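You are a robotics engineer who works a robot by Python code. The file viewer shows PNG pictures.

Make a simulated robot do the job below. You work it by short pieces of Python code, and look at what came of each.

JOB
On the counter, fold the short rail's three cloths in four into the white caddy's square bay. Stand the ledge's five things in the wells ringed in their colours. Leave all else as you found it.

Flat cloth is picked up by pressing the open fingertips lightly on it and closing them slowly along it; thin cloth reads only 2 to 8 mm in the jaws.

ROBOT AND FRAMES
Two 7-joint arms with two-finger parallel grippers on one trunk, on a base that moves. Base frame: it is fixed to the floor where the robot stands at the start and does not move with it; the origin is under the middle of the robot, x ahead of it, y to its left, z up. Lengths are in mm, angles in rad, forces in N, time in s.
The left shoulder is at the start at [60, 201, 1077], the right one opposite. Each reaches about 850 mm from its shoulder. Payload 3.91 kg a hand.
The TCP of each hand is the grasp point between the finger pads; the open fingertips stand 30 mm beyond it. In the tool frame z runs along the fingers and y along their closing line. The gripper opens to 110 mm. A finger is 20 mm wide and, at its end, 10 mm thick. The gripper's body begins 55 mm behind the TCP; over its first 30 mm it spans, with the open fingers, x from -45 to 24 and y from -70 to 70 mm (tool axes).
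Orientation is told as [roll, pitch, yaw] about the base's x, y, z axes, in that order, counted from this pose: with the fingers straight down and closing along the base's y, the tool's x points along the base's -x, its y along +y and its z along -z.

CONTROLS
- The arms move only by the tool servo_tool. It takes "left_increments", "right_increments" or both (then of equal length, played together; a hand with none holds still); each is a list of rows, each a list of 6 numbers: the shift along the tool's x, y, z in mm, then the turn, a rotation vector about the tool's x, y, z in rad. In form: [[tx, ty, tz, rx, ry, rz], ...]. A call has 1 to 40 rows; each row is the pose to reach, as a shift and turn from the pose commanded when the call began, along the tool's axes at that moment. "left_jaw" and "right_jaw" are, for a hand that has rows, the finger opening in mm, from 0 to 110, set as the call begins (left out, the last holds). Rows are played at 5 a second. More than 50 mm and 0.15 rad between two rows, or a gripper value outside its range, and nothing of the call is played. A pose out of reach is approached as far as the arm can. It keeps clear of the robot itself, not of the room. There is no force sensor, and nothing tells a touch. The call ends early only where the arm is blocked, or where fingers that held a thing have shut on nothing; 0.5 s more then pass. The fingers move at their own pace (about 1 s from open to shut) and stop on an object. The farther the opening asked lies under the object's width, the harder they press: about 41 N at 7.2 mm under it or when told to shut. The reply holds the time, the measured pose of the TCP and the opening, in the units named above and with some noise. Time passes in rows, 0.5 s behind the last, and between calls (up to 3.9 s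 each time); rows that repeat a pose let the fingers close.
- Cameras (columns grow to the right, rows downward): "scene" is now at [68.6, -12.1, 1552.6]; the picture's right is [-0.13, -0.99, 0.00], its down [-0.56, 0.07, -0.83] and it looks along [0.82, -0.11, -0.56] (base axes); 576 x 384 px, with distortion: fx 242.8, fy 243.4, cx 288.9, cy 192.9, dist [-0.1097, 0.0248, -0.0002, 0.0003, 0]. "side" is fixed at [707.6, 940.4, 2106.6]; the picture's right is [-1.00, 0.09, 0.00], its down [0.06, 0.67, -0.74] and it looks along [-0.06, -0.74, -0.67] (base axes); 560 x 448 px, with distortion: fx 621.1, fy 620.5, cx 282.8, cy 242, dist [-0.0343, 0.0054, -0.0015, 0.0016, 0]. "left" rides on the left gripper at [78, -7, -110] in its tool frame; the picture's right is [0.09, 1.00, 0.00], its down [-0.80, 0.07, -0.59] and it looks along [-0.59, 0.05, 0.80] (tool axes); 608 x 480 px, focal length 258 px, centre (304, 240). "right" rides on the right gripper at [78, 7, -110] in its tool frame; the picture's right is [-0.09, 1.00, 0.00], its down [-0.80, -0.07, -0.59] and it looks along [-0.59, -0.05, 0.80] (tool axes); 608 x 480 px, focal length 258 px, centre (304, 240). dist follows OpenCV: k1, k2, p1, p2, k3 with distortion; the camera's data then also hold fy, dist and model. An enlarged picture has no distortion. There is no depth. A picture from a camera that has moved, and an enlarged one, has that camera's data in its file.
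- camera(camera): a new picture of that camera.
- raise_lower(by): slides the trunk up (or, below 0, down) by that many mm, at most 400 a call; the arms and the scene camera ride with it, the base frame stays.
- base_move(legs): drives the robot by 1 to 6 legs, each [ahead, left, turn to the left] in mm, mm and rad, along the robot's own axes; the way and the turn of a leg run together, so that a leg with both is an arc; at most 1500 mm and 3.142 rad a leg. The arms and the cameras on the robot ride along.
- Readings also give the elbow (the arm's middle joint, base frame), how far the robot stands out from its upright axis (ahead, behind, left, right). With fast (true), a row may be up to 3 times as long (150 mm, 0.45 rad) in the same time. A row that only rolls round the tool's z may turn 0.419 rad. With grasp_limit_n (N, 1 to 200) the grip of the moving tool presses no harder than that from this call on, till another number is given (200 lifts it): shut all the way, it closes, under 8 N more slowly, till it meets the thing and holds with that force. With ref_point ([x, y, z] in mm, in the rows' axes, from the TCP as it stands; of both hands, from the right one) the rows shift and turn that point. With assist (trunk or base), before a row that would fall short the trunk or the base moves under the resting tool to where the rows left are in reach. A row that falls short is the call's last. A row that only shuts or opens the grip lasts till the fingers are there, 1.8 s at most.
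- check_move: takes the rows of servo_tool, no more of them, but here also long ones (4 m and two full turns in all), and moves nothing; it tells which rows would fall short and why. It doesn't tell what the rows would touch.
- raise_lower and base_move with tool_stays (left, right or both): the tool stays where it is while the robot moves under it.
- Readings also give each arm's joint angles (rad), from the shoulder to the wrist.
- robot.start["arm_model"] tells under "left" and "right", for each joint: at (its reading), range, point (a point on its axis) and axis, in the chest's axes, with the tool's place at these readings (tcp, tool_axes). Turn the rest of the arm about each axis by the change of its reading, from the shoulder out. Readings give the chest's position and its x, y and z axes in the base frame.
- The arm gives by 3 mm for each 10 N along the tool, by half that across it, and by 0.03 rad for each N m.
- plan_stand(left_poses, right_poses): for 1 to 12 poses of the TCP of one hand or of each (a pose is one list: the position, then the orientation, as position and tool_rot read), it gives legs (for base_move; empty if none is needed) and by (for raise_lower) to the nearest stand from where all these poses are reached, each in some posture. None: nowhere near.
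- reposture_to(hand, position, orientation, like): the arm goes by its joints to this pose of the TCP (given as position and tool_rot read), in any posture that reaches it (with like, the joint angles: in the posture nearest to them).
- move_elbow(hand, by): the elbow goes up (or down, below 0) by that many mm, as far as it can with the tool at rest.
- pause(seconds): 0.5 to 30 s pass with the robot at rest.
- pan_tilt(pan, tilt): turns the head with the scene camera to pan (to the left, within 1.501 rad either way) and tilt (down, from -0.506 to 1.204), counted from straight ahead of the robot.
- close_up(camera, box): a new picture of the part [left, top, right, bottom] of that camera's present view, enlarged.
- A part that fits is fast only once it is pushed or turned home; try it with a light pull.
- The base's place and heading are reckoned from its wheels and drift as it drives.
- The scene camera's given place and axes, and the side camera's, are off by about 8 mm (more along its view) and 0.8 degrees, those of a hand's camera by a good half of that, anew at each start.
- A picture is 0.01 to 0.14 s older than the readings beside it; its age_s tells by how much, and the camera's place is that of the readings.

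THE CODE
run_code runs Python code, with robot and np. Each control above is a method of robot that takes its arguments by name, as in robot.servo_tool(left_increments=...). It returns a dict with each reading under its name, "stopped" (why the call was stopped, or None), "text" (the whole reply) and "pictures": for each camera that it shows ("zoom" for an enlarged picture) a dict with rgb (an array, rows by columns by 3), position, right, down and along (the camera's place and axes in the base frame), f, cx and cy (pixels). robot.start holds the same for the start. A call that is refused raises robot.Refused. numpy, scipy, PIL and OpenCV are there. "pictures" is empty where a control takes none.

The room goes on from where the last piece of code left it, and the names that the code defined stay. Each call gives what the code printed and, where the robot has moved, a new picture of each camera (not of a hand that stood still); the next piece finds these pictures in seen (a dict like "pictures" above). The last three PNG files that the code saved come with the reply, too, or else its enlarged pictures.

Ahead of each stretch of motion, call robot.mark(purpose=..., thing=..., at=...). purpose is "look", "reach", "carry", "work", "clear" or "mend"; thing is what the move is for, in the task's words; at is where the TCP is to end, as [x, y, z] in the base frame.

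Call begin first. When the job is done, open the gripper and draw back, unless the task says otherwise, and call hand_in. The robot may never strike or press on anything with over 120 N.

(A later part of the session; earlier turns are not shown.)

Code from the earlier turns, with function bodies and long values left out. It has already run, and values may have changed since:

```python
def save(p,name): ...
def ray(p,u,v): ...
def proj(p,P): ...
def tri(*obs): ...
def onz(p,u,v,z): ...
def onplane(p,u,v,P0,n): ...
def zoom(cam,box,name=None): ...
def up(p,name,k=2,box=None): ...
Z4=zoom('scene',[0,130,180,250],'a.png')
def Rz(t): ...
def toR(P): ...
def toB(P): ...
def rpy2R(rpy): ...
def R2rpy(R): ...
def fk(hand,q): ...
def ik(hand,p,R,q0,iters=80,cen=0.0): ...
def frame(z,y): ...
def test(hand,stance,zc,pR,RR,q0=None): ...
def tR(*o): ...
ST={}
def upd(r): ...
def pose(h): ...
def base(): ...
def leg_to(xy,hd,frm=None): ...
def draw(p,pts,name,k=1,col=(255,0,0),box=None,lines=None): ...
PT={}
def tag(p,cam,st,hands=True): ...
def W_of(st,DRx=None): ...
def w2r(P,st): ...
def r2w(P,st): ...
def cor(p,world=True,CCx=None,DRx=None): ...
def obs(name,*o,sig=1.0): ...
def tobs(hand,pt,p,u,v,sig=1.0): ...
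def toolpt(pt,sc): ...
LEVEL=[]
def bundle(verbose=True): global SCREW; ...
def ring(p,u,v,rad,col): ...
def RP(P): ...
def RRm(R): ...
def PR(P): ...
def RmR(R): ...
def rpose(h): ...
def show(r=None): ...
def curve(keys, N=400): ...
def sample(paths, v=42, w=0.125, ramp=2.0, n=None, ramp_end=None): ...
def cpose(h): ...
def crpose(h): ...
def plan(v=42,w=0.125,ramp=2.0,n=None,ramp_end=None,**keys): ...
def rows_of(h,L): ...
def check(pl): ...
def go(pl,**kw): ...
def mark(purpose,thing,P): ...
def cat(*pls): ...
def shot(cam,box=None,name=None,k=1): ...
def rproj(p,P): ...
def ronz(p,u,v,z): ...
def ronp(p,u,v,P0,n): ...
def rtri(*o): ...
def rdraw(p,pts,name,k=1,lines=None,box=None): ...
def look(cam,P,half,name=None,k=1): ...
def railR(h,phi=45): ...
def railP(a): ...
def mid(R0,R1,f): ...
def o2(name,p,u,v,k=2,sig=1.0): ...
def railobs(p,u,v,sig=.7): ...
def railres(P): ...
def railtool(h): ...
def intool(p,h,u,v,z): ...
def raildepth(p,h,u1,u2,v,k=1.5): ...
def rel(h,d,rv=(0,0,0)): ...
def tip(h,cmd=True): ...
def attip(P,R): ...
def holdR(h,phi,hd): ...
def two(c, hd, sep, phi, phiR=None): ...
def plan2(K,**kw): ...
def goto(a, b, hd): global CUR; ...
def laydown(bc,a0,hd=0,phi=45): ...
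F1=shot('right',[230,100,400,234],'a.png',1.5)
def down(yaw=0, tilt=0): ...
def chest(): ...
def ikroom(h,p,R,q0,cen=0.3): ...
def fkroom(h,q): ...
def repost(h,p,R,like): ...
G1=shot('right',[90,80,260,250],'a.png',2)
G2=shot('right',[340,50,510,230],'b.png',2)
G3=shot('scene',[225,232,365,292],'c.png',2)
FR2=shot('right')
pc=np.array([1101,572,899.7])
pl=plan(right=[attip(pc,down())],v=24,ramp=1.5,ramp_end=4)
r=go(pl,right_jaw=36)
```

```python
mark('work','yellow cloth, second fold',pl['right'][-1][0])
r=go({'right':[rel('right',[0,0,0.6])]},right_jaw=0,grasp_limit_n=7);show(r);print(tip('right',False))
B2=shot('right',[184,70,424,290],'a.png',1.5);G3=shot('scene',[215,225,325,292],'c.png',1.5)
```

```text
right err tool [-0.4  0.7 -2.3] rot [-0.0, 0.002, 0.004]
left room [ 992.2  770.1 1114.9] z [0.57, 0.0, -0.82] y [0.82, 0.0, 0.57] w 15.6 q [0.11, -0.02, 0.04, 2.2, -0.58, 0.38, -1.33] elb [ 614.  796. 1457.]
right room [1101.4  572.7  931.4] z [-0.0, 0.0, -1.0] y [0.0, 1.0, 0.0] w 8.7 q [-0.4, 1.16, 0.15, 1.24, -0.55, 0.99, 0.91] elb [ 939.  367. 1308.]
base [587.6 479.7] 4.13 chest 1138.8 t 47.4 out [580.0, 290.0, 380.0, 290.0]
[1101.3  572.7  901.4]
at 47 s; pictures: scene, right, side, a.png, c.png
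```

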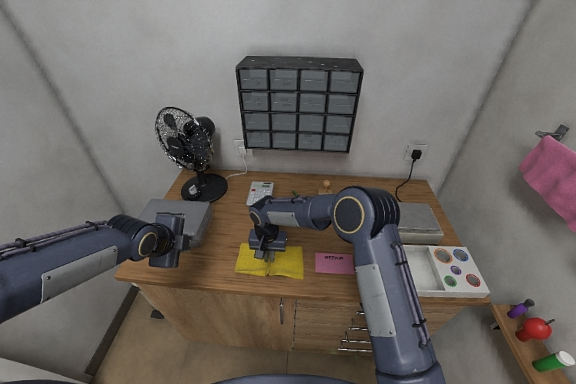

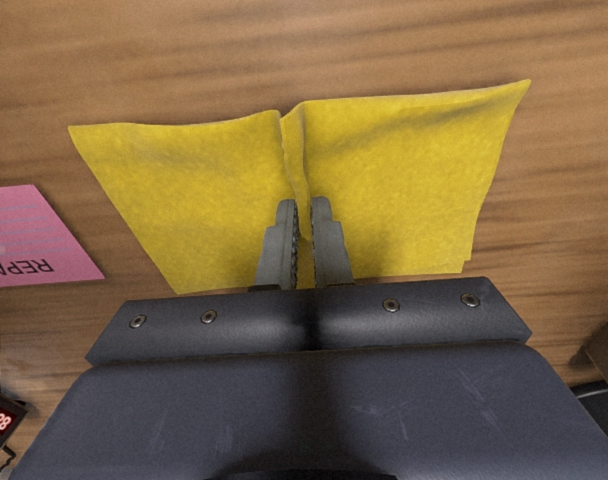

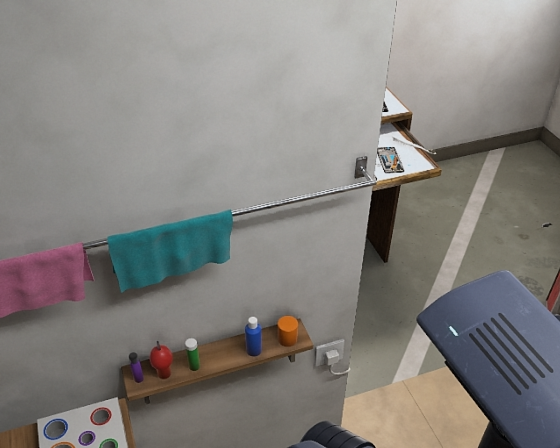

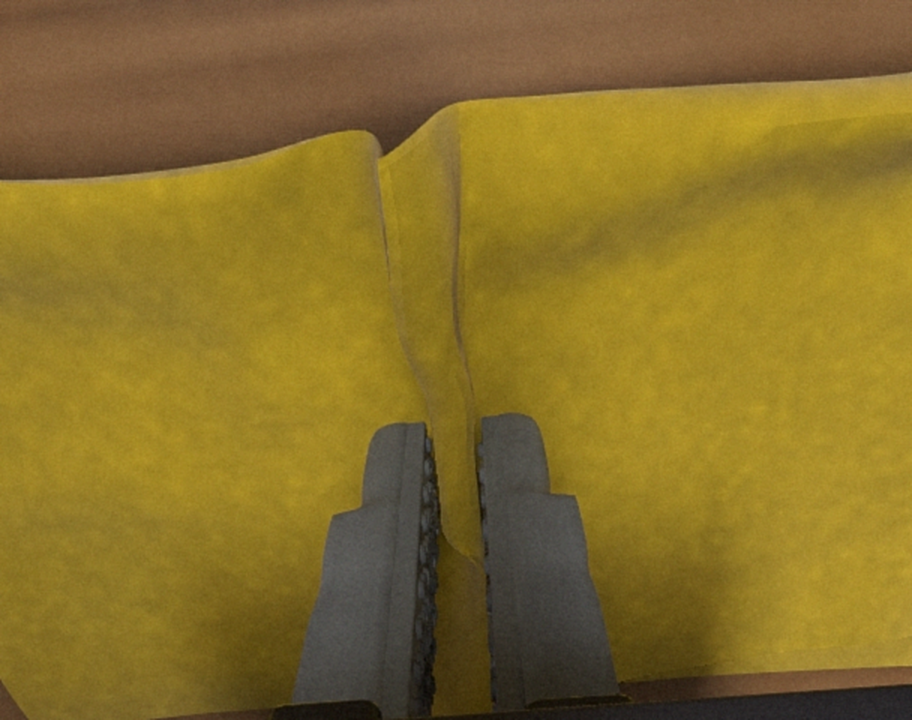

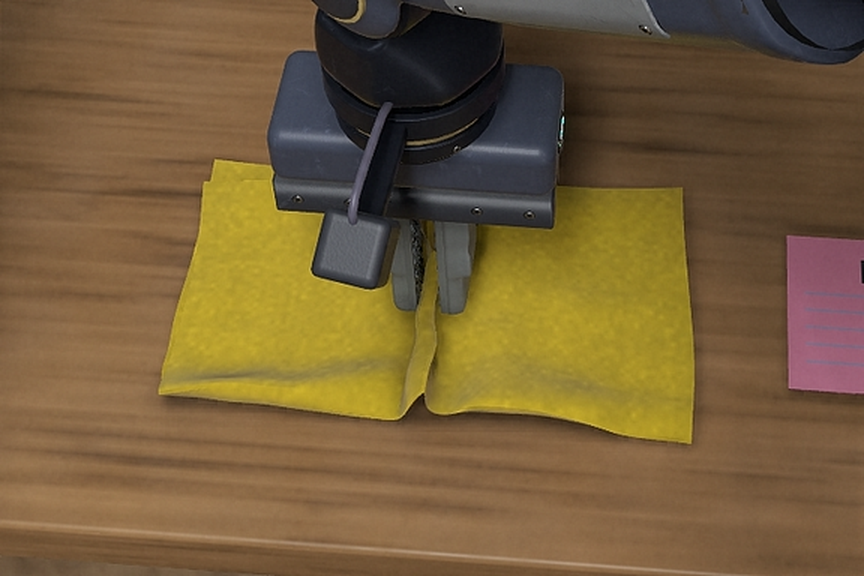

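```python
t0_=tip('right')
zs=[3,6,12,24,42,64,88,112,134,150,158,160]
pl={'right':[attip(t0_+[0,0,z],down()) for z in zs]}
mark('work','yellow cloth, second fold',pl['right'][-1][0])
r=go(pl);show(r);print(tip('right',False))
B2=shot('right',[184,70,424,290],'a.png',1.5);G3=shot('scene',[215,195,325,282],'c.png',1.5);G4=look('left',tip('right')-[0,0,50],110,'b.png',1.5)
```

```text
right err tool [ 0.2  0.  -0.1] rot [0.002, 0.003, 0.004]
left room [ 992.3  770.1 1114.8] z [0.57, 0.0, -0.82] y [0.82, 0.0, 0.57] w 15.6 q [0.11, -0.02, 0.04, 2.2, -0.58, 0.38, -1.33] elb [ 614.  796. 1457.]
right room [1100.8  572.  1089.2] z [-0.0, -0.0, -1.0] y [0.0, 1.0, -0.0] w 8.7 q [-0.48, 0.94, 0.19, 1.12, -0.45, 1.33, 0.84] elb [ 897.  345. 1370.]
base [587.6 479.7] 4.13 chest 1138.8 t 50.1 out [580.0, 290.0, 380.0, 290.0]
[1100.7  572.  1059.2]
at 51 s; pictures: scene, right, side, a.png, c.png, b.png
```

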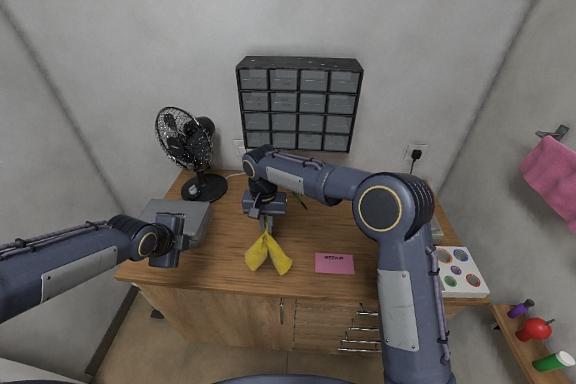

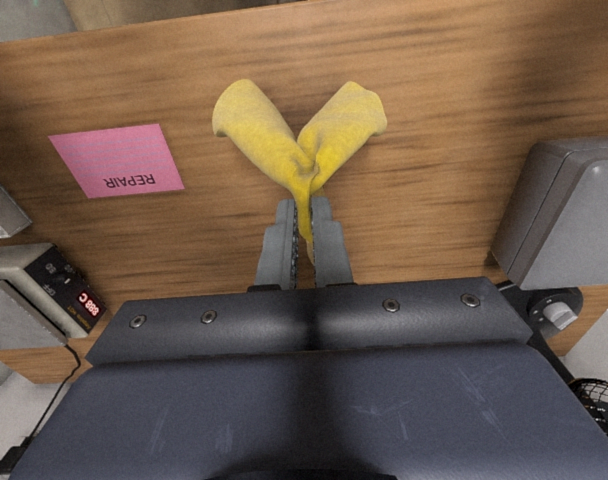

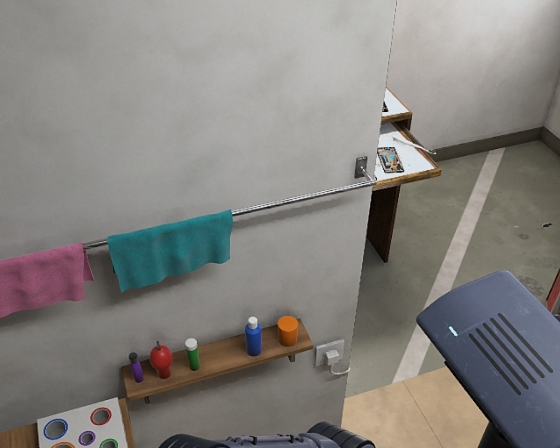

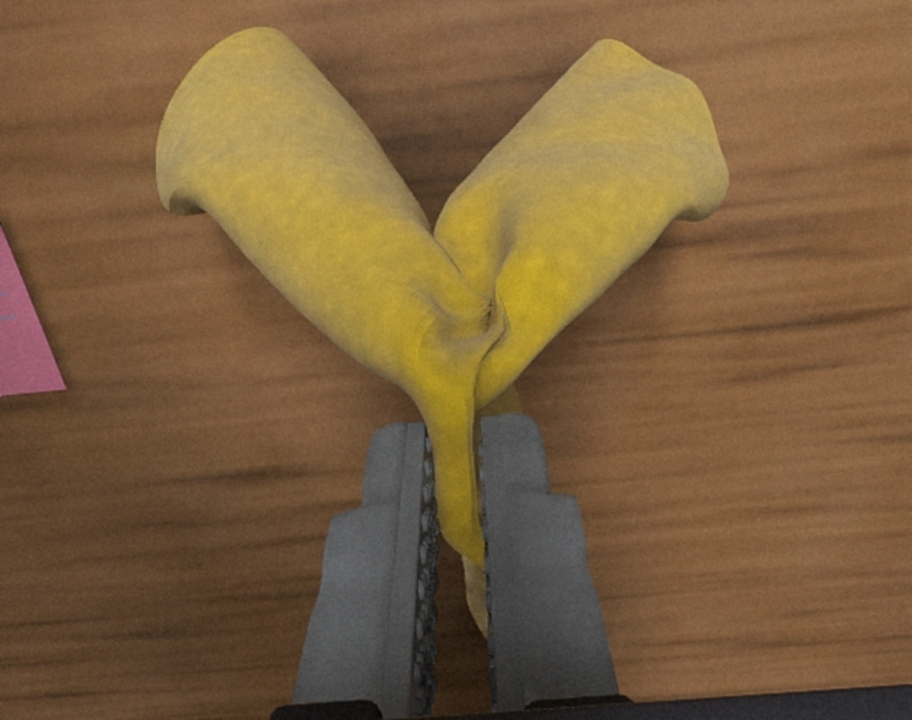

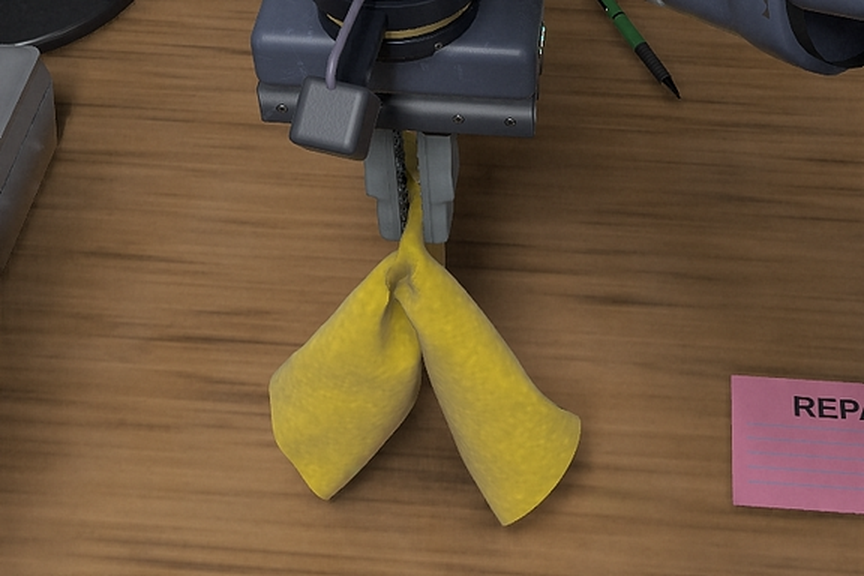

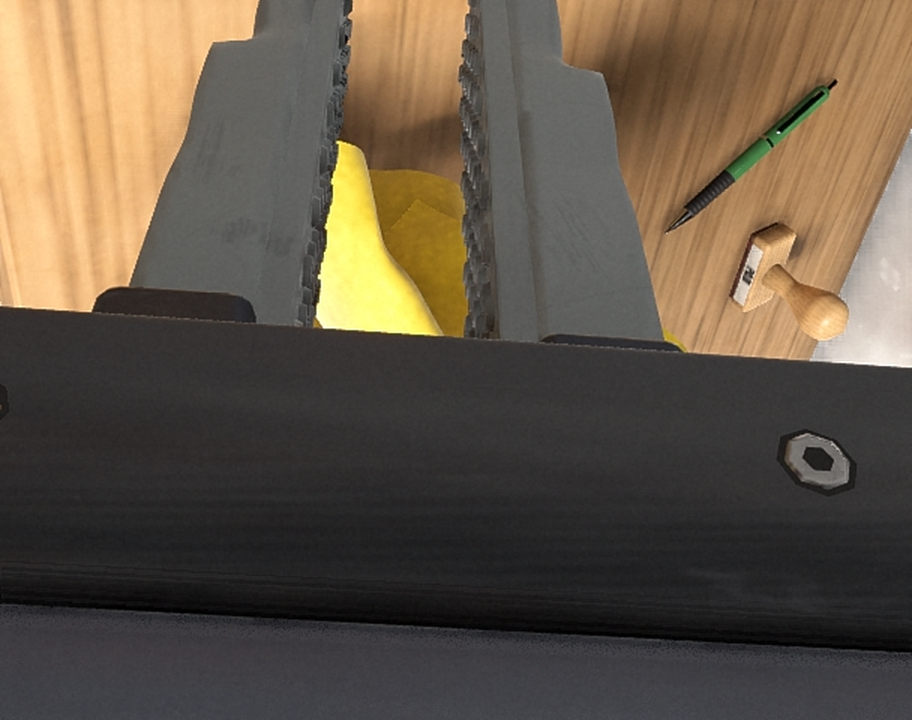

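```python
t=tip('right',False);print(t)
for n,a,b in[('cornerR',(260,27),(505,525)),('cornerL',(608,39),(325,500)),('bulgeR',(157,160),(580,425)),('bulgeL',(727,185),(272,385)),('dimple',(460,320),(402,272)),('crotch',(433,235),(422,365))]:
    X,e=rtri((B2,a[0]/1.5,a[1]/1.5),(G3,b[0]/1.5,b[1]/1.5));print(n,X-t,e)
G5=shot('left',[240,215,400,300],'a.png',1.5)
G6=shot('scene',[236,215,300,280],'b.png',1.5)
```

```text
[1100.7  572.  1059.2]
cornerR [ -66.2  -45.4 -133.4] [2.2, 2.2]
cornerL [ -51.3   48.3 -150.4] [1.4, 1.4]
bulgeR [-40.1 -74.1 -91.9] [3.0, 3.0]
bulgeL [ -18.8   74.9 -104.4] [0.2, 0.2]
dimple [-28.1   3.2   1.2] [0.3, 0.3]
crotch [-22.7  -2.3 -73. ] [1.5, 1.5]
at 51 s; pictures: a.png, b.png
```

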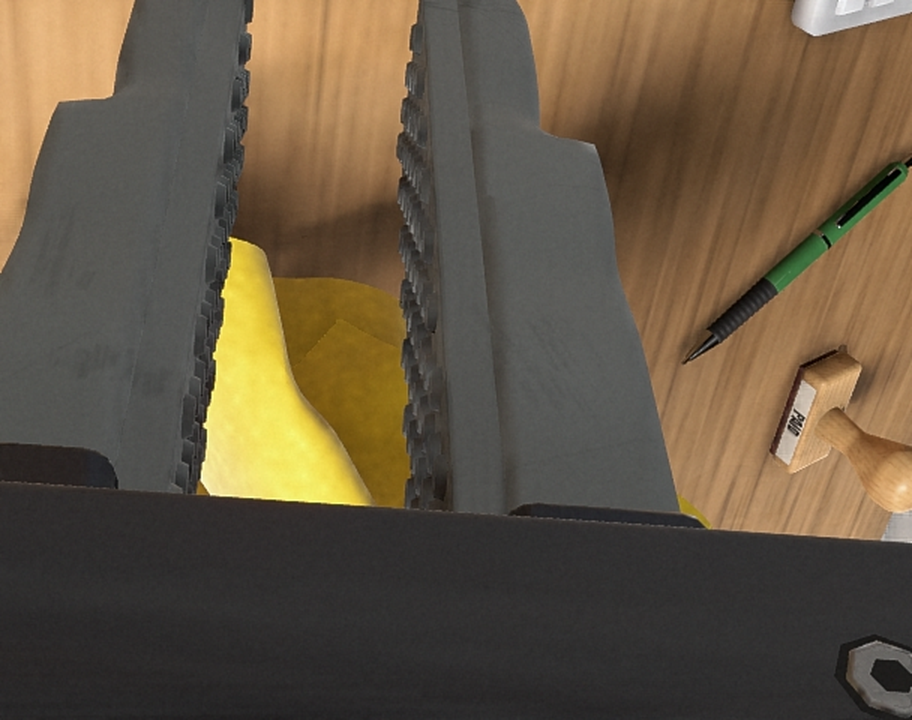

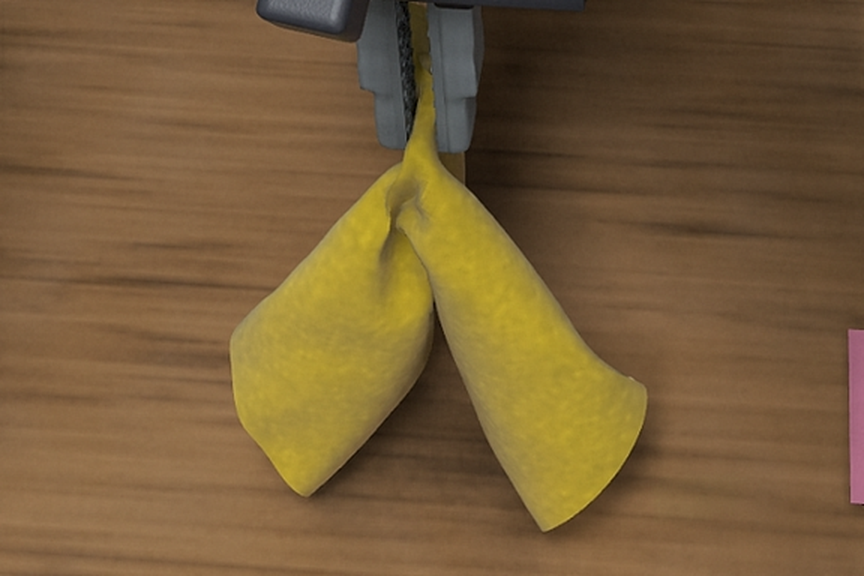

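```python
pl=plan(right=[attip([1104,580,965],down())],v=16,ramp=1.5,ramp_end=2)
mark('mend','yellow cloth',pl['right'][-1][0])
r=go(pl);print(tip('right',False))
G6=look('scene',[1100,575,920],45,'b.png',1.5)
```

```text
right err tool [-0.2 -0.1  0.1] rot [0.005, 0.002, 0.004]
[1104.1  579.8  964.9]
at 54 s; pictures: scene, right, side, b.png
```

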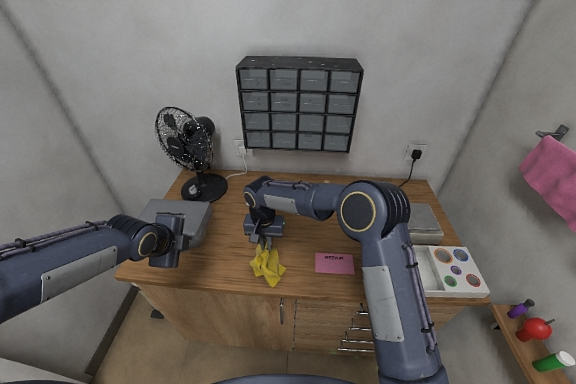

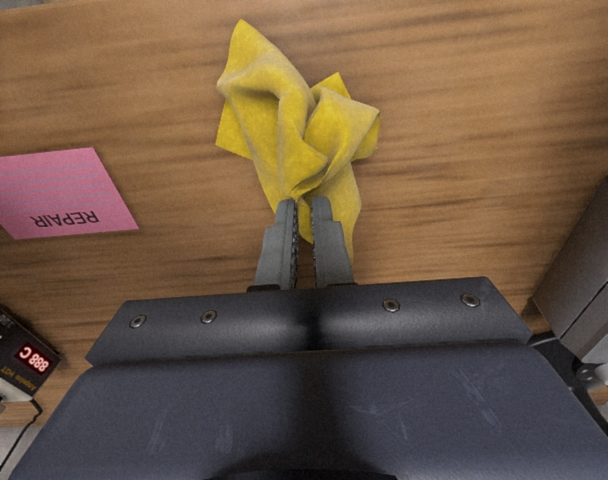

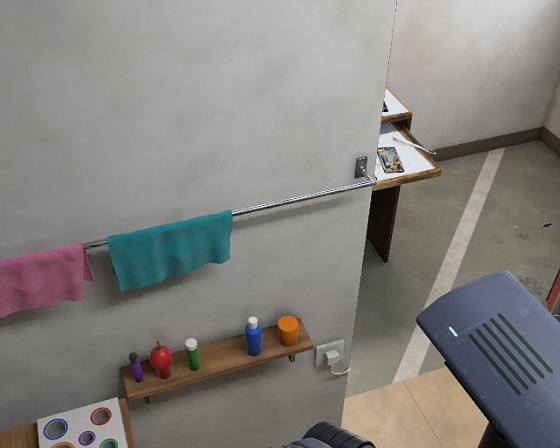

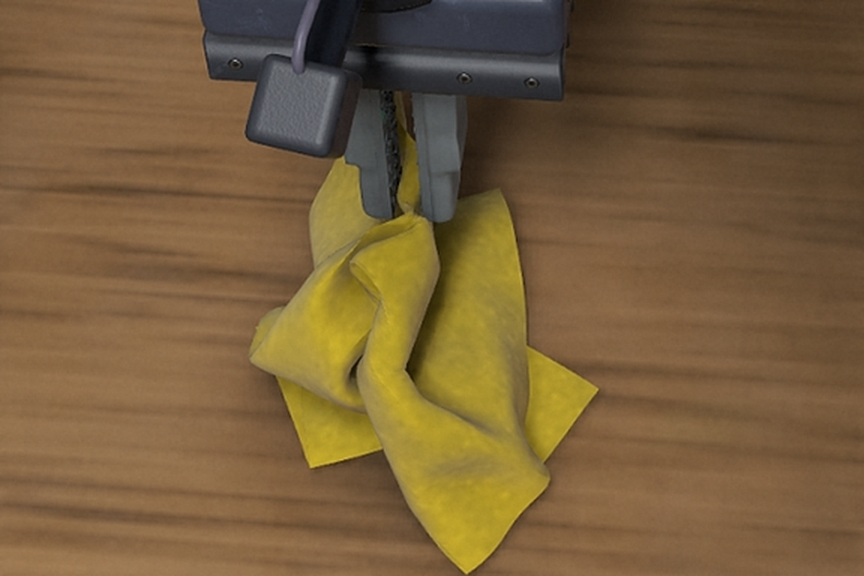

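```python
H1=shot('right',[190,10,410,190],'a.png',2);H2=shot('right',[230,150,390,290],'b.png',1.5);H3=look('left',[1090,590,920],90,'c.png',1.5)
```

```text
at 54 s; pictures: a.png, b.png, c.png
```

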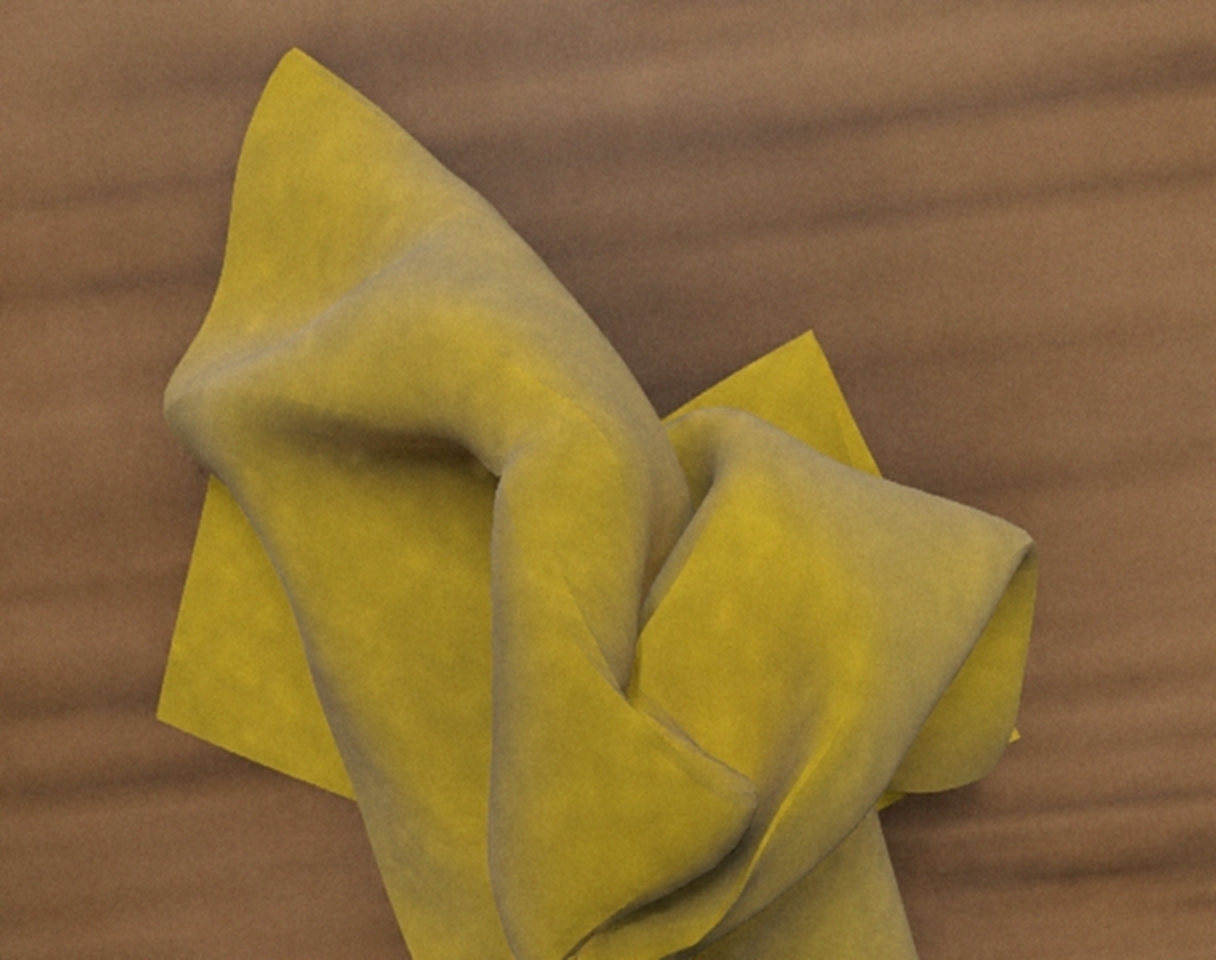

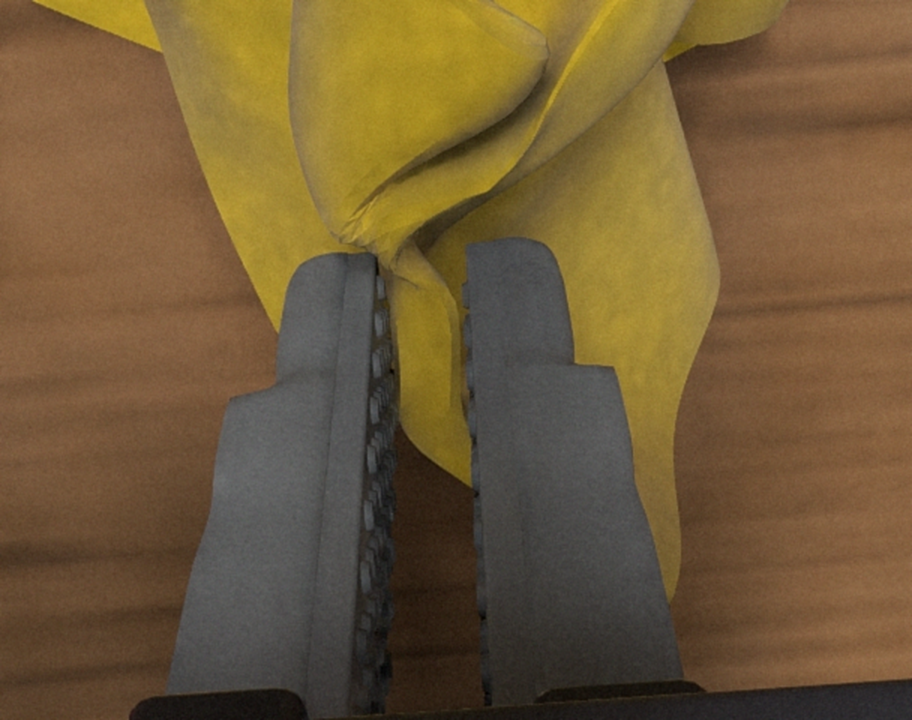

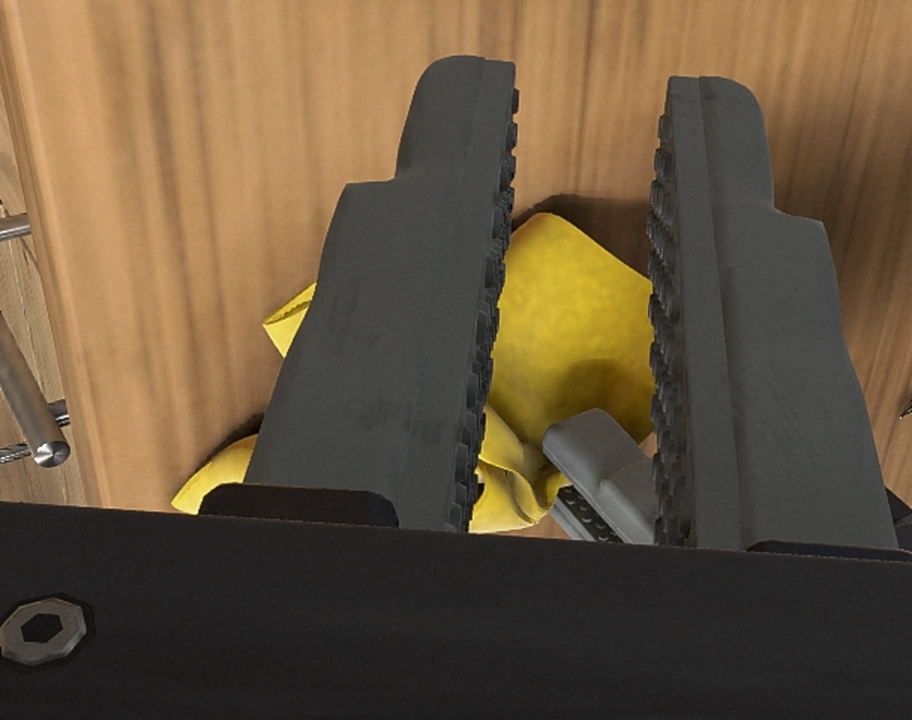

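```python
t=tip('right',False);print(t)
for n,a,b in[('nearR',(295,48),(467,572)),('farR',(158,717),(597,388)),('nearL',(812,331),(310,467)),('bendR',(166,400),(548,478)),('bendL',(1031,542),(250,356)),('knob',(755,795),(352,262))]:
    X,e=rtri((H1,a[0]/2,a[1]/2),(G6,b[0]/1.5,b[1]/1.5));print(n,X,e)
print('nearL',rtri((H1,406,165.5),(H3,263/1.5,324/1.5)),'nearR',rtri((H1,147.5,24),(H3,171/1.5,503/1.5)))
for z in(902,930,950,970): print(z,ronz(G6,500/1.5,190/1.5,z),ronz(H2,720/1.5,285/1.5,z),ronz(G6,310/1.5,205/1.5,z))
print(ronz(H1,1019/2,738/2,902))
```

```text
[1104.1  579.8  964.9]
nearR [1005.4  551.6  899.2] [0.5, 0.5]
farR [1075.1  514.7  900.9] [0.5, 0.5]
nearL [1038.1  609.3  899.3] [0.7, 0.7]
bendR [1037.1  528.4  905.1] [0.1, 0.1]
bendL [1058.8  630.5  931.4] [0.9, 0.9]
knob [1069.2  594.9  975.2] [0.3, 0.3]
nearL (array([1037.9,  608.4,  900.4]), [0.2, 0.2]) nearR (array([1005.2,  550.9,  899.1]), [0.4, 0.4])
902 [1154.4  558.2  902. ] [1138.7  626.6  902. ] [1142.   628.4  902. ]
930 [1134.1  555.1  930. ] [1122.9  621.1  930. ] [1122.2  622.4  930. ]
950 [1119.6  552.9  950. ] [1111.6  617.2  950. ] [1108.1  618.2  950. ]
970 [1105.1  550.6  970. ] [1100.3  613.2  970. ] [1093.9  614.   970. ]
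[1090.2  636.9  902. ]
at 54 s; pictures: none, as the robot has not moved
```

```python
pl=plan(right=[attip([1125,582,945],down()),attip([1134,584,918],down())],v=14,ramp=1.5,ramp_end=2)
mark('mend','yellow cloth',pl['right'][-1][0])
r=go(pl,grasp_limit_n=15);print(tip('right',False),ST['right_width'])
G6=look('scene',[1100,575,920],45,'b.png',1.5);H1=shot('right',[160,0,450,290],'a.png',1.5)
```

```text
right err tool [ 0.1 -0.3 -0.2] rot [0.005, 0.004, 0.004]
[1133.8  583.6  918.2] 8.4
at 56 s; pictures: scene, right, side, b.png, a.png
```

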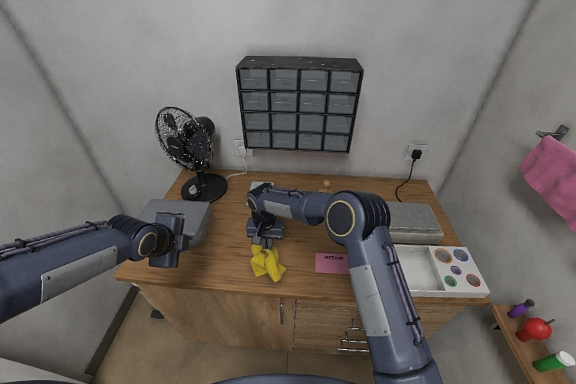

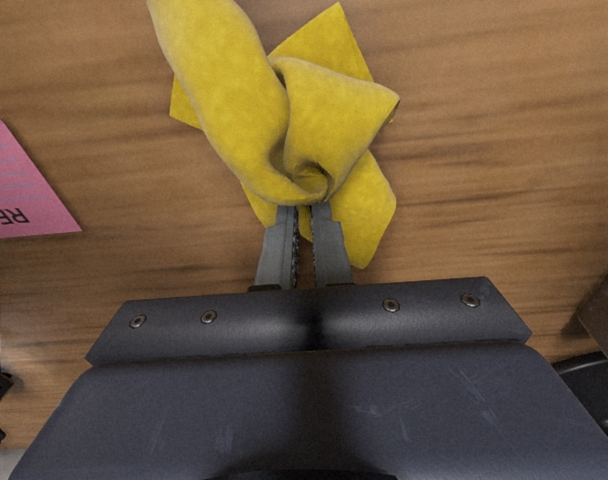

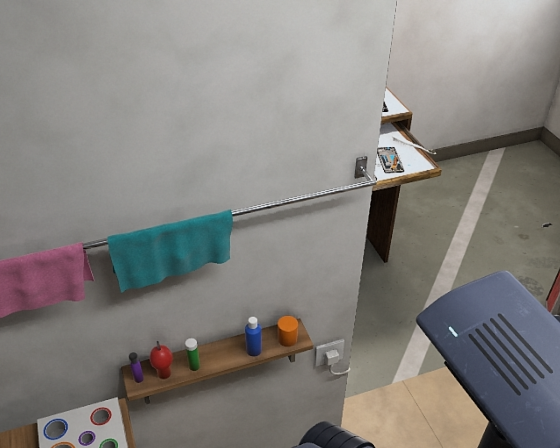

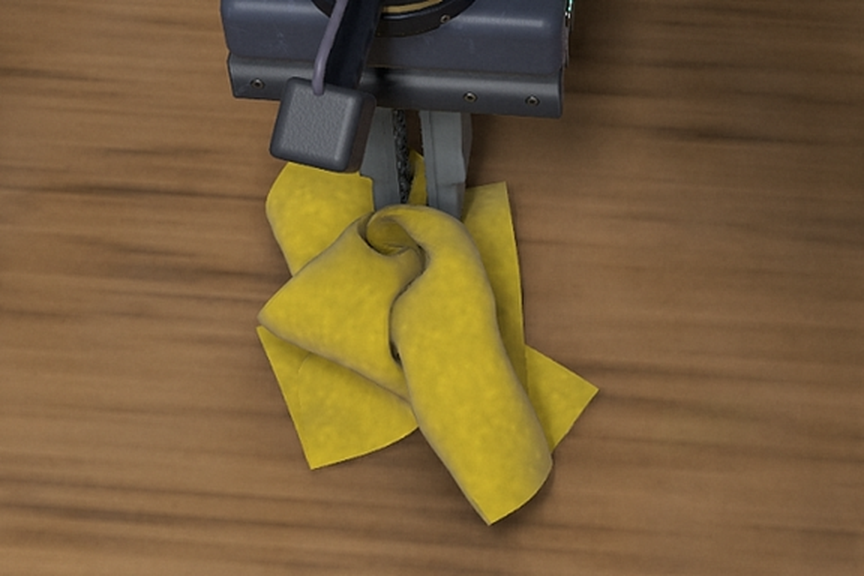

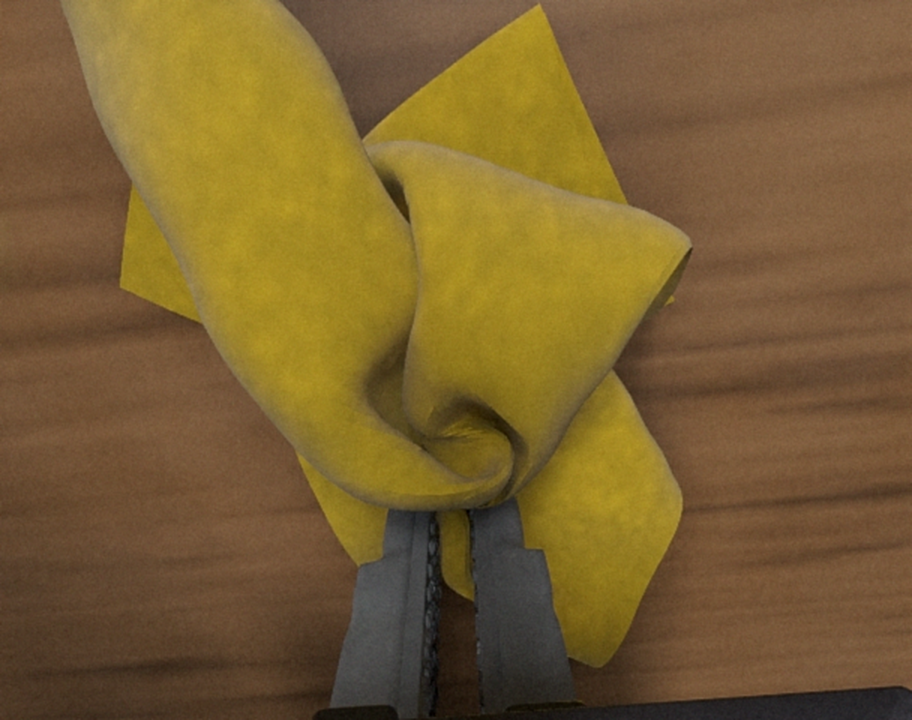

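```python
print(ronz(G6,489/1.5,525/1.5,903),ronz(G6,410/1.5,405/1.5,905),ronz(G6,550/1.5,465/1.5,905))
hold={'right':[crpose('right')]*2}
pl=cat(hold,plan(right=[attip([1134,584,985],down()),attip([1065,548,1000],down(-30))],v=30,ramp=3,ramp_end=2))
mark('mend','yellow cloth',pl['right'][-1][0])
r=go(pl,right_jaw=28);show()
G6=look('scene',[1090,575,910],45,'b.png',1.5);H1=look('right',[1070,575,905],150,'a.png',2)
```

```text
[1019.9  546.5  903. ] [1060.5  578.7  905. ] [1041.9  528.3  905. ]
right err tool [-0.3 -0.3 -0. ] rot [-0.002, 0.0, -0.002]
left room [ 992.3  770.1 1114.8] z [0.57, -0.0, -0.82] y [0.82, 0.0, 0.57] w 15.6 q [0.11, -0.02, 0.04, 2.2, -0.58, 0.38, -1.33] elb [ 614.  796. 1457.]
right room [1065.1  547.6 1030. ] z [0.0, 0.0, -1.0] y [0.5, 0.87, 0.0] w 28.5 q [-0.49, 0.88, 0.08, 1.42, -0.41, 1.07, 1.39] elb [ 885.  337. 1384.]
base [587.6 479.7] 4.13 chest 1138.7 t 58.7 out [540.0, 290.0, 380.0, 300.0]
at 59 s; pictures: scene, right, side, b.png, a.png
```

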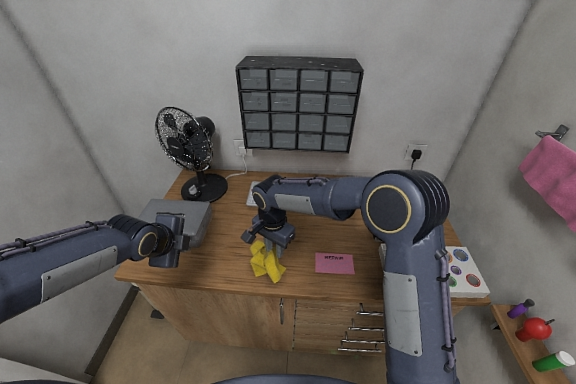

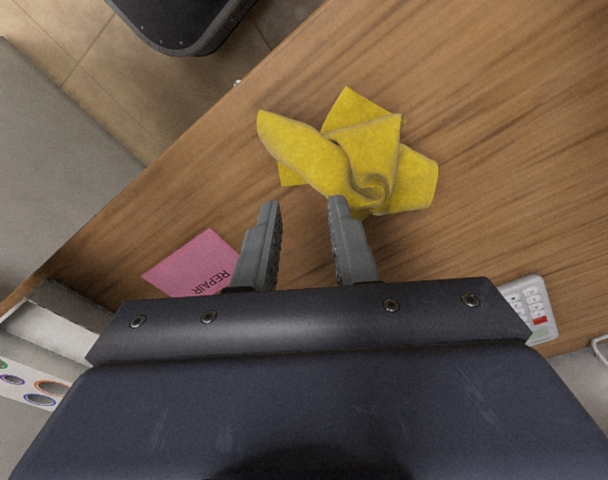

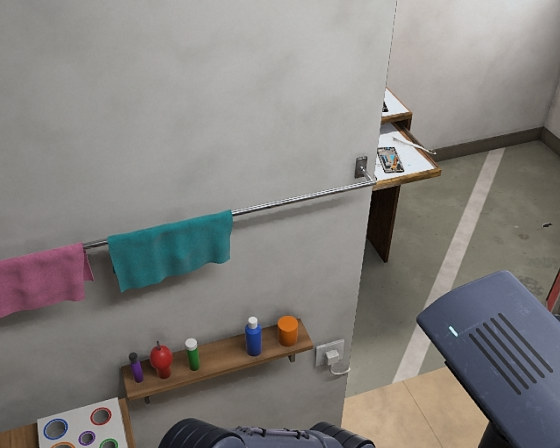

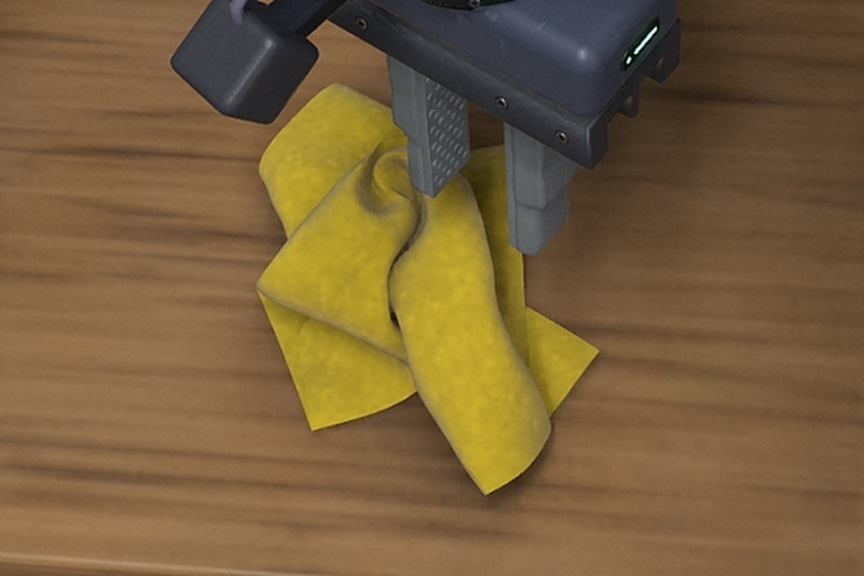

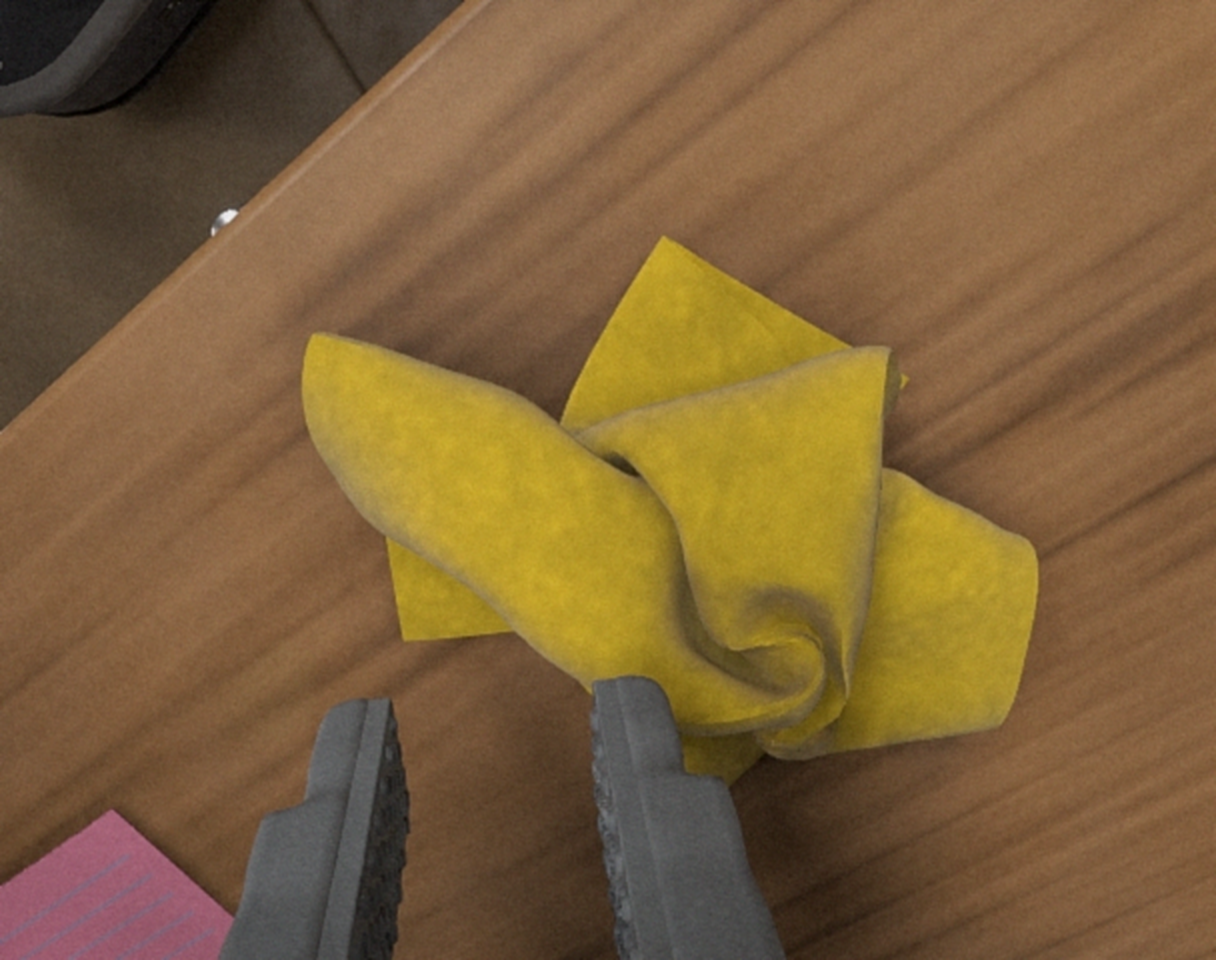

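```python
for n,a,b in[('nearR',(316,333),(486,494)),('farR',(402,641),(599,350)),('nearL',(664,236),(312,430)),('bendL',(889,347),(257,290)),('Lfar1',(1034,545),(259,168)),('Lfar2',(1000,724),(332,85))]:
    X,e=rtri((H1,a[0]/2,a[1]/2),(G6,b[0]/1.5,b[1]/1.5));print(n,X,e)
J1=shot('right',[245,95,345,174],'a.png',1.5);J2=shot('right',[315,75,415,154],'b.png',1.5);J3=look('left',[1035,590,905],50,'c.png',1.5)
```

```text
nearR [1010.2  545.1  916.7] [0.8, 0.8]
farR [1074.3  513.8  901.8] [0.5, 0.5]
nearL [1037.9  608.7  898.6] [0.7, 0.7]
bendL [1073.5  632.1  925.4] [0.6, 0.6]
Lfar1 [1141.8  647.6  899.4] [0.5, 0.5]
Lfar2 [1152.9  619.2  938.7] [0.3, 0.3]
at 59 s; pictures: a.png, b.png, c.png
```

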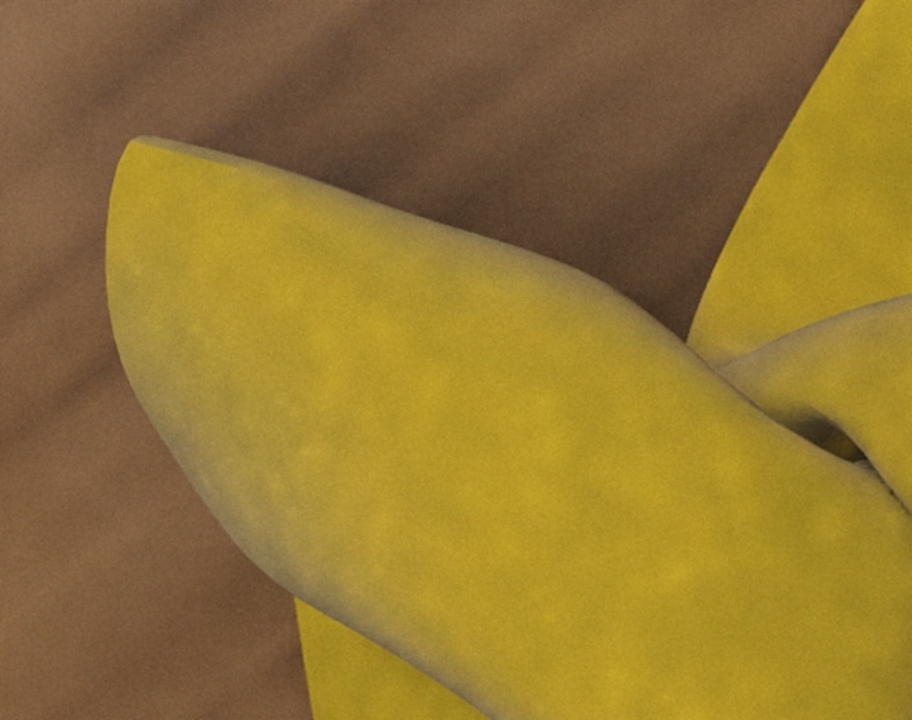

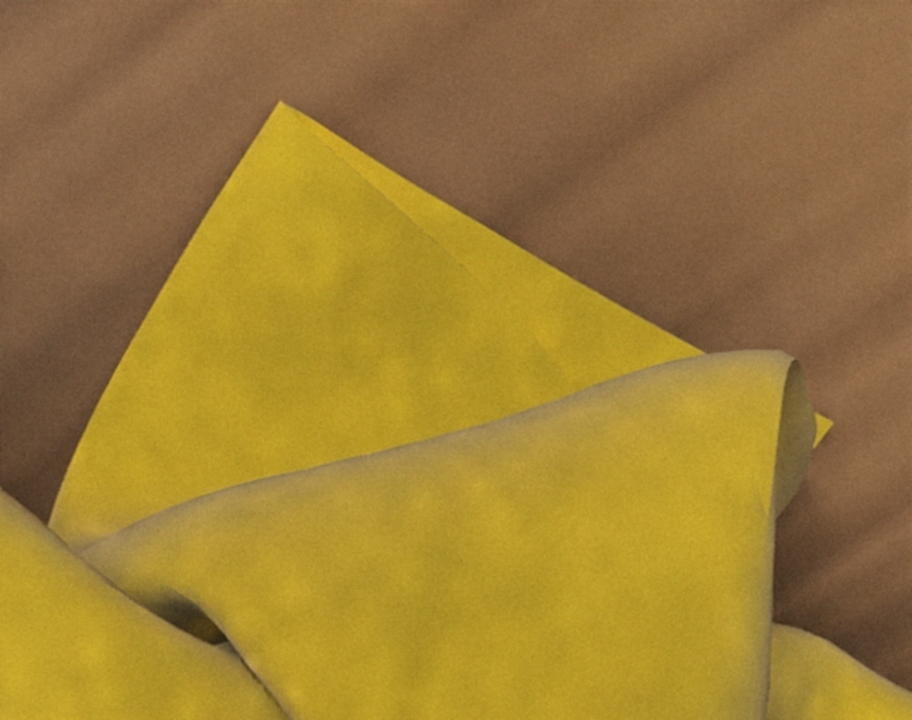

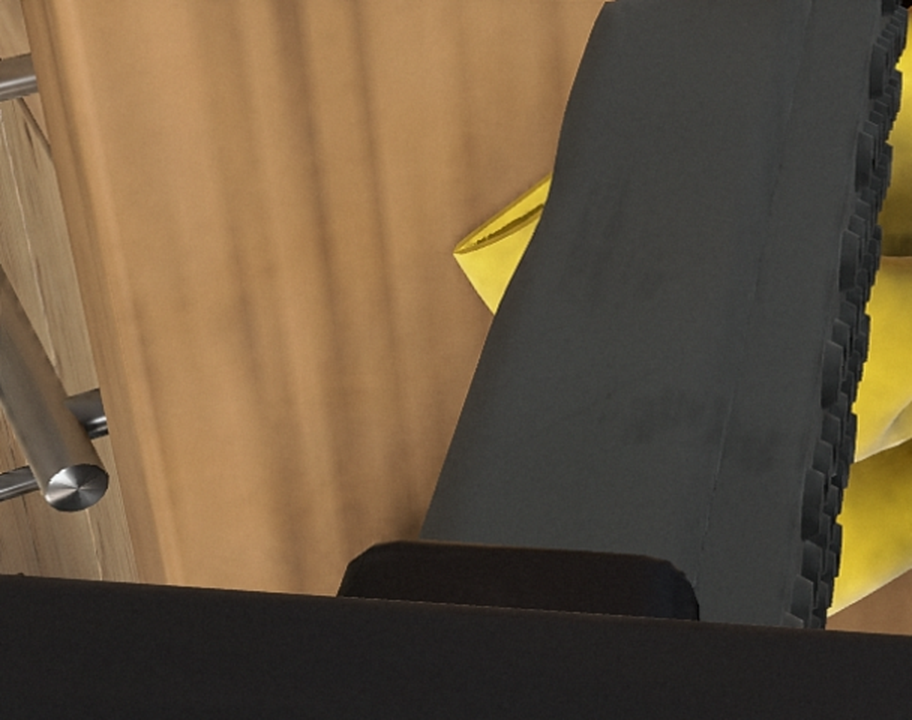

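```python
hd=-20;f=Rz(np.radians(hd))@np.array([1.,0,0])
Rg=holdR('right',52,hd)
cR=np.array([1010.2,545.1,916.7]);gt=np.r_[(cR+18*f)[:2]+[0,3],921.5]
pre=gt-np.array([f[0]*48,f[1]*48,-12])
pl=plan(right=[attip(pre+[0,0,60],mid(crpose('right')[1],Rg,.75)),attip(pre,Rg)],v=30,w=0.14,ramp=1.5,ramp_end=2)
check(pl);print([(p+30*R[:,2]).round().tolist() for p,R in pl['right']])
q,ep,er,P=ikroom('right',*pl['right'][-1],ST['right_joint angles']);print(q,P)
```

```text
16 rows: every row is in reach
[[1062.0, 548.0, 1000.0], [1055.0, 548.0, 998.0], [1047.0, 548.0, 997.0], [1039.0, 548.0, 995.0], [1032.0, 549.0, 993.0], [1025.0, 549.0, 991.0], [1018.0, 550.0, 988.0], [1012.0, 550.0, 985.0], [1006.0, 551.0, 982.0], [1000.0, 553.0, 977.0], [995.0, 554.0, 972.0], [990.0, 555.0, 966.0], [986.0, 556.0, 958.0], [983.0, 558.0, 948.0], [982.0, 558.0, 938.0], [982.0, 558.0, 934.0]]
[-1.2  1.2 -0.2  1.9 -1.3  0.9  1.1] [[ 655.5  335.1  987.8]
 [ 659.5  280.3 1139. ]
 [ 688.7  349.7 1207. ]
 [ 756.7  511.6 1365.6]
 [ 773.1  546.9 1273.5]
 [ 808.   621.7 1078.2]
 [ 859.8  602.8 1035.1]]
at 59 s; pictures: scene, side
```

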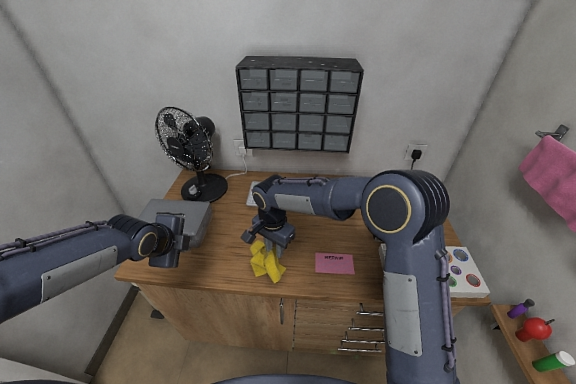

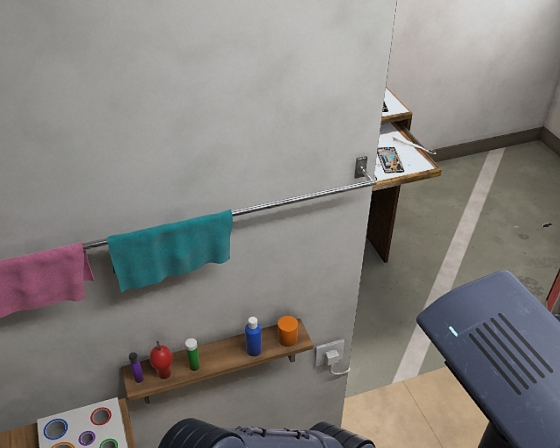

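```python
mark('mend','yellow cloth',pl['right'][-1][0])
r=go(pl,right_jaw=32);show()
H1=look('right',[1030,545,912],80,'a.png',1.5)
```

```text
right err tool [-0.1 -0.1 -0.8] rot [0.0, 0.003, -0.001]
left room [ 992.1  770.4 1114.8] z [0.57, -0.0, -0.82] y [0.82, 0.0, 0.57] w 15.6 q [0.11, -0.02, 0.04, 2.2, -0.59, 0.38, -1.33] elb [ 615.  796. 1457.]
right room [959.3 566.7 952.5] z [0.74, -0.27, -0.62] y [-0.58, 0.21, -0.79] w 32.4 q [-1.08, 1.14, -0.04, 1.91, -1.4, 1.06, 1.09] elb [ 790.  495. 1364.]
base [587.6 479.7] 4.13 chest 1138.8 t 62.2 out [460.0, 290.0, 380.0, 300.0]
at 62 s; pictures: scene, right, side, a.png
```

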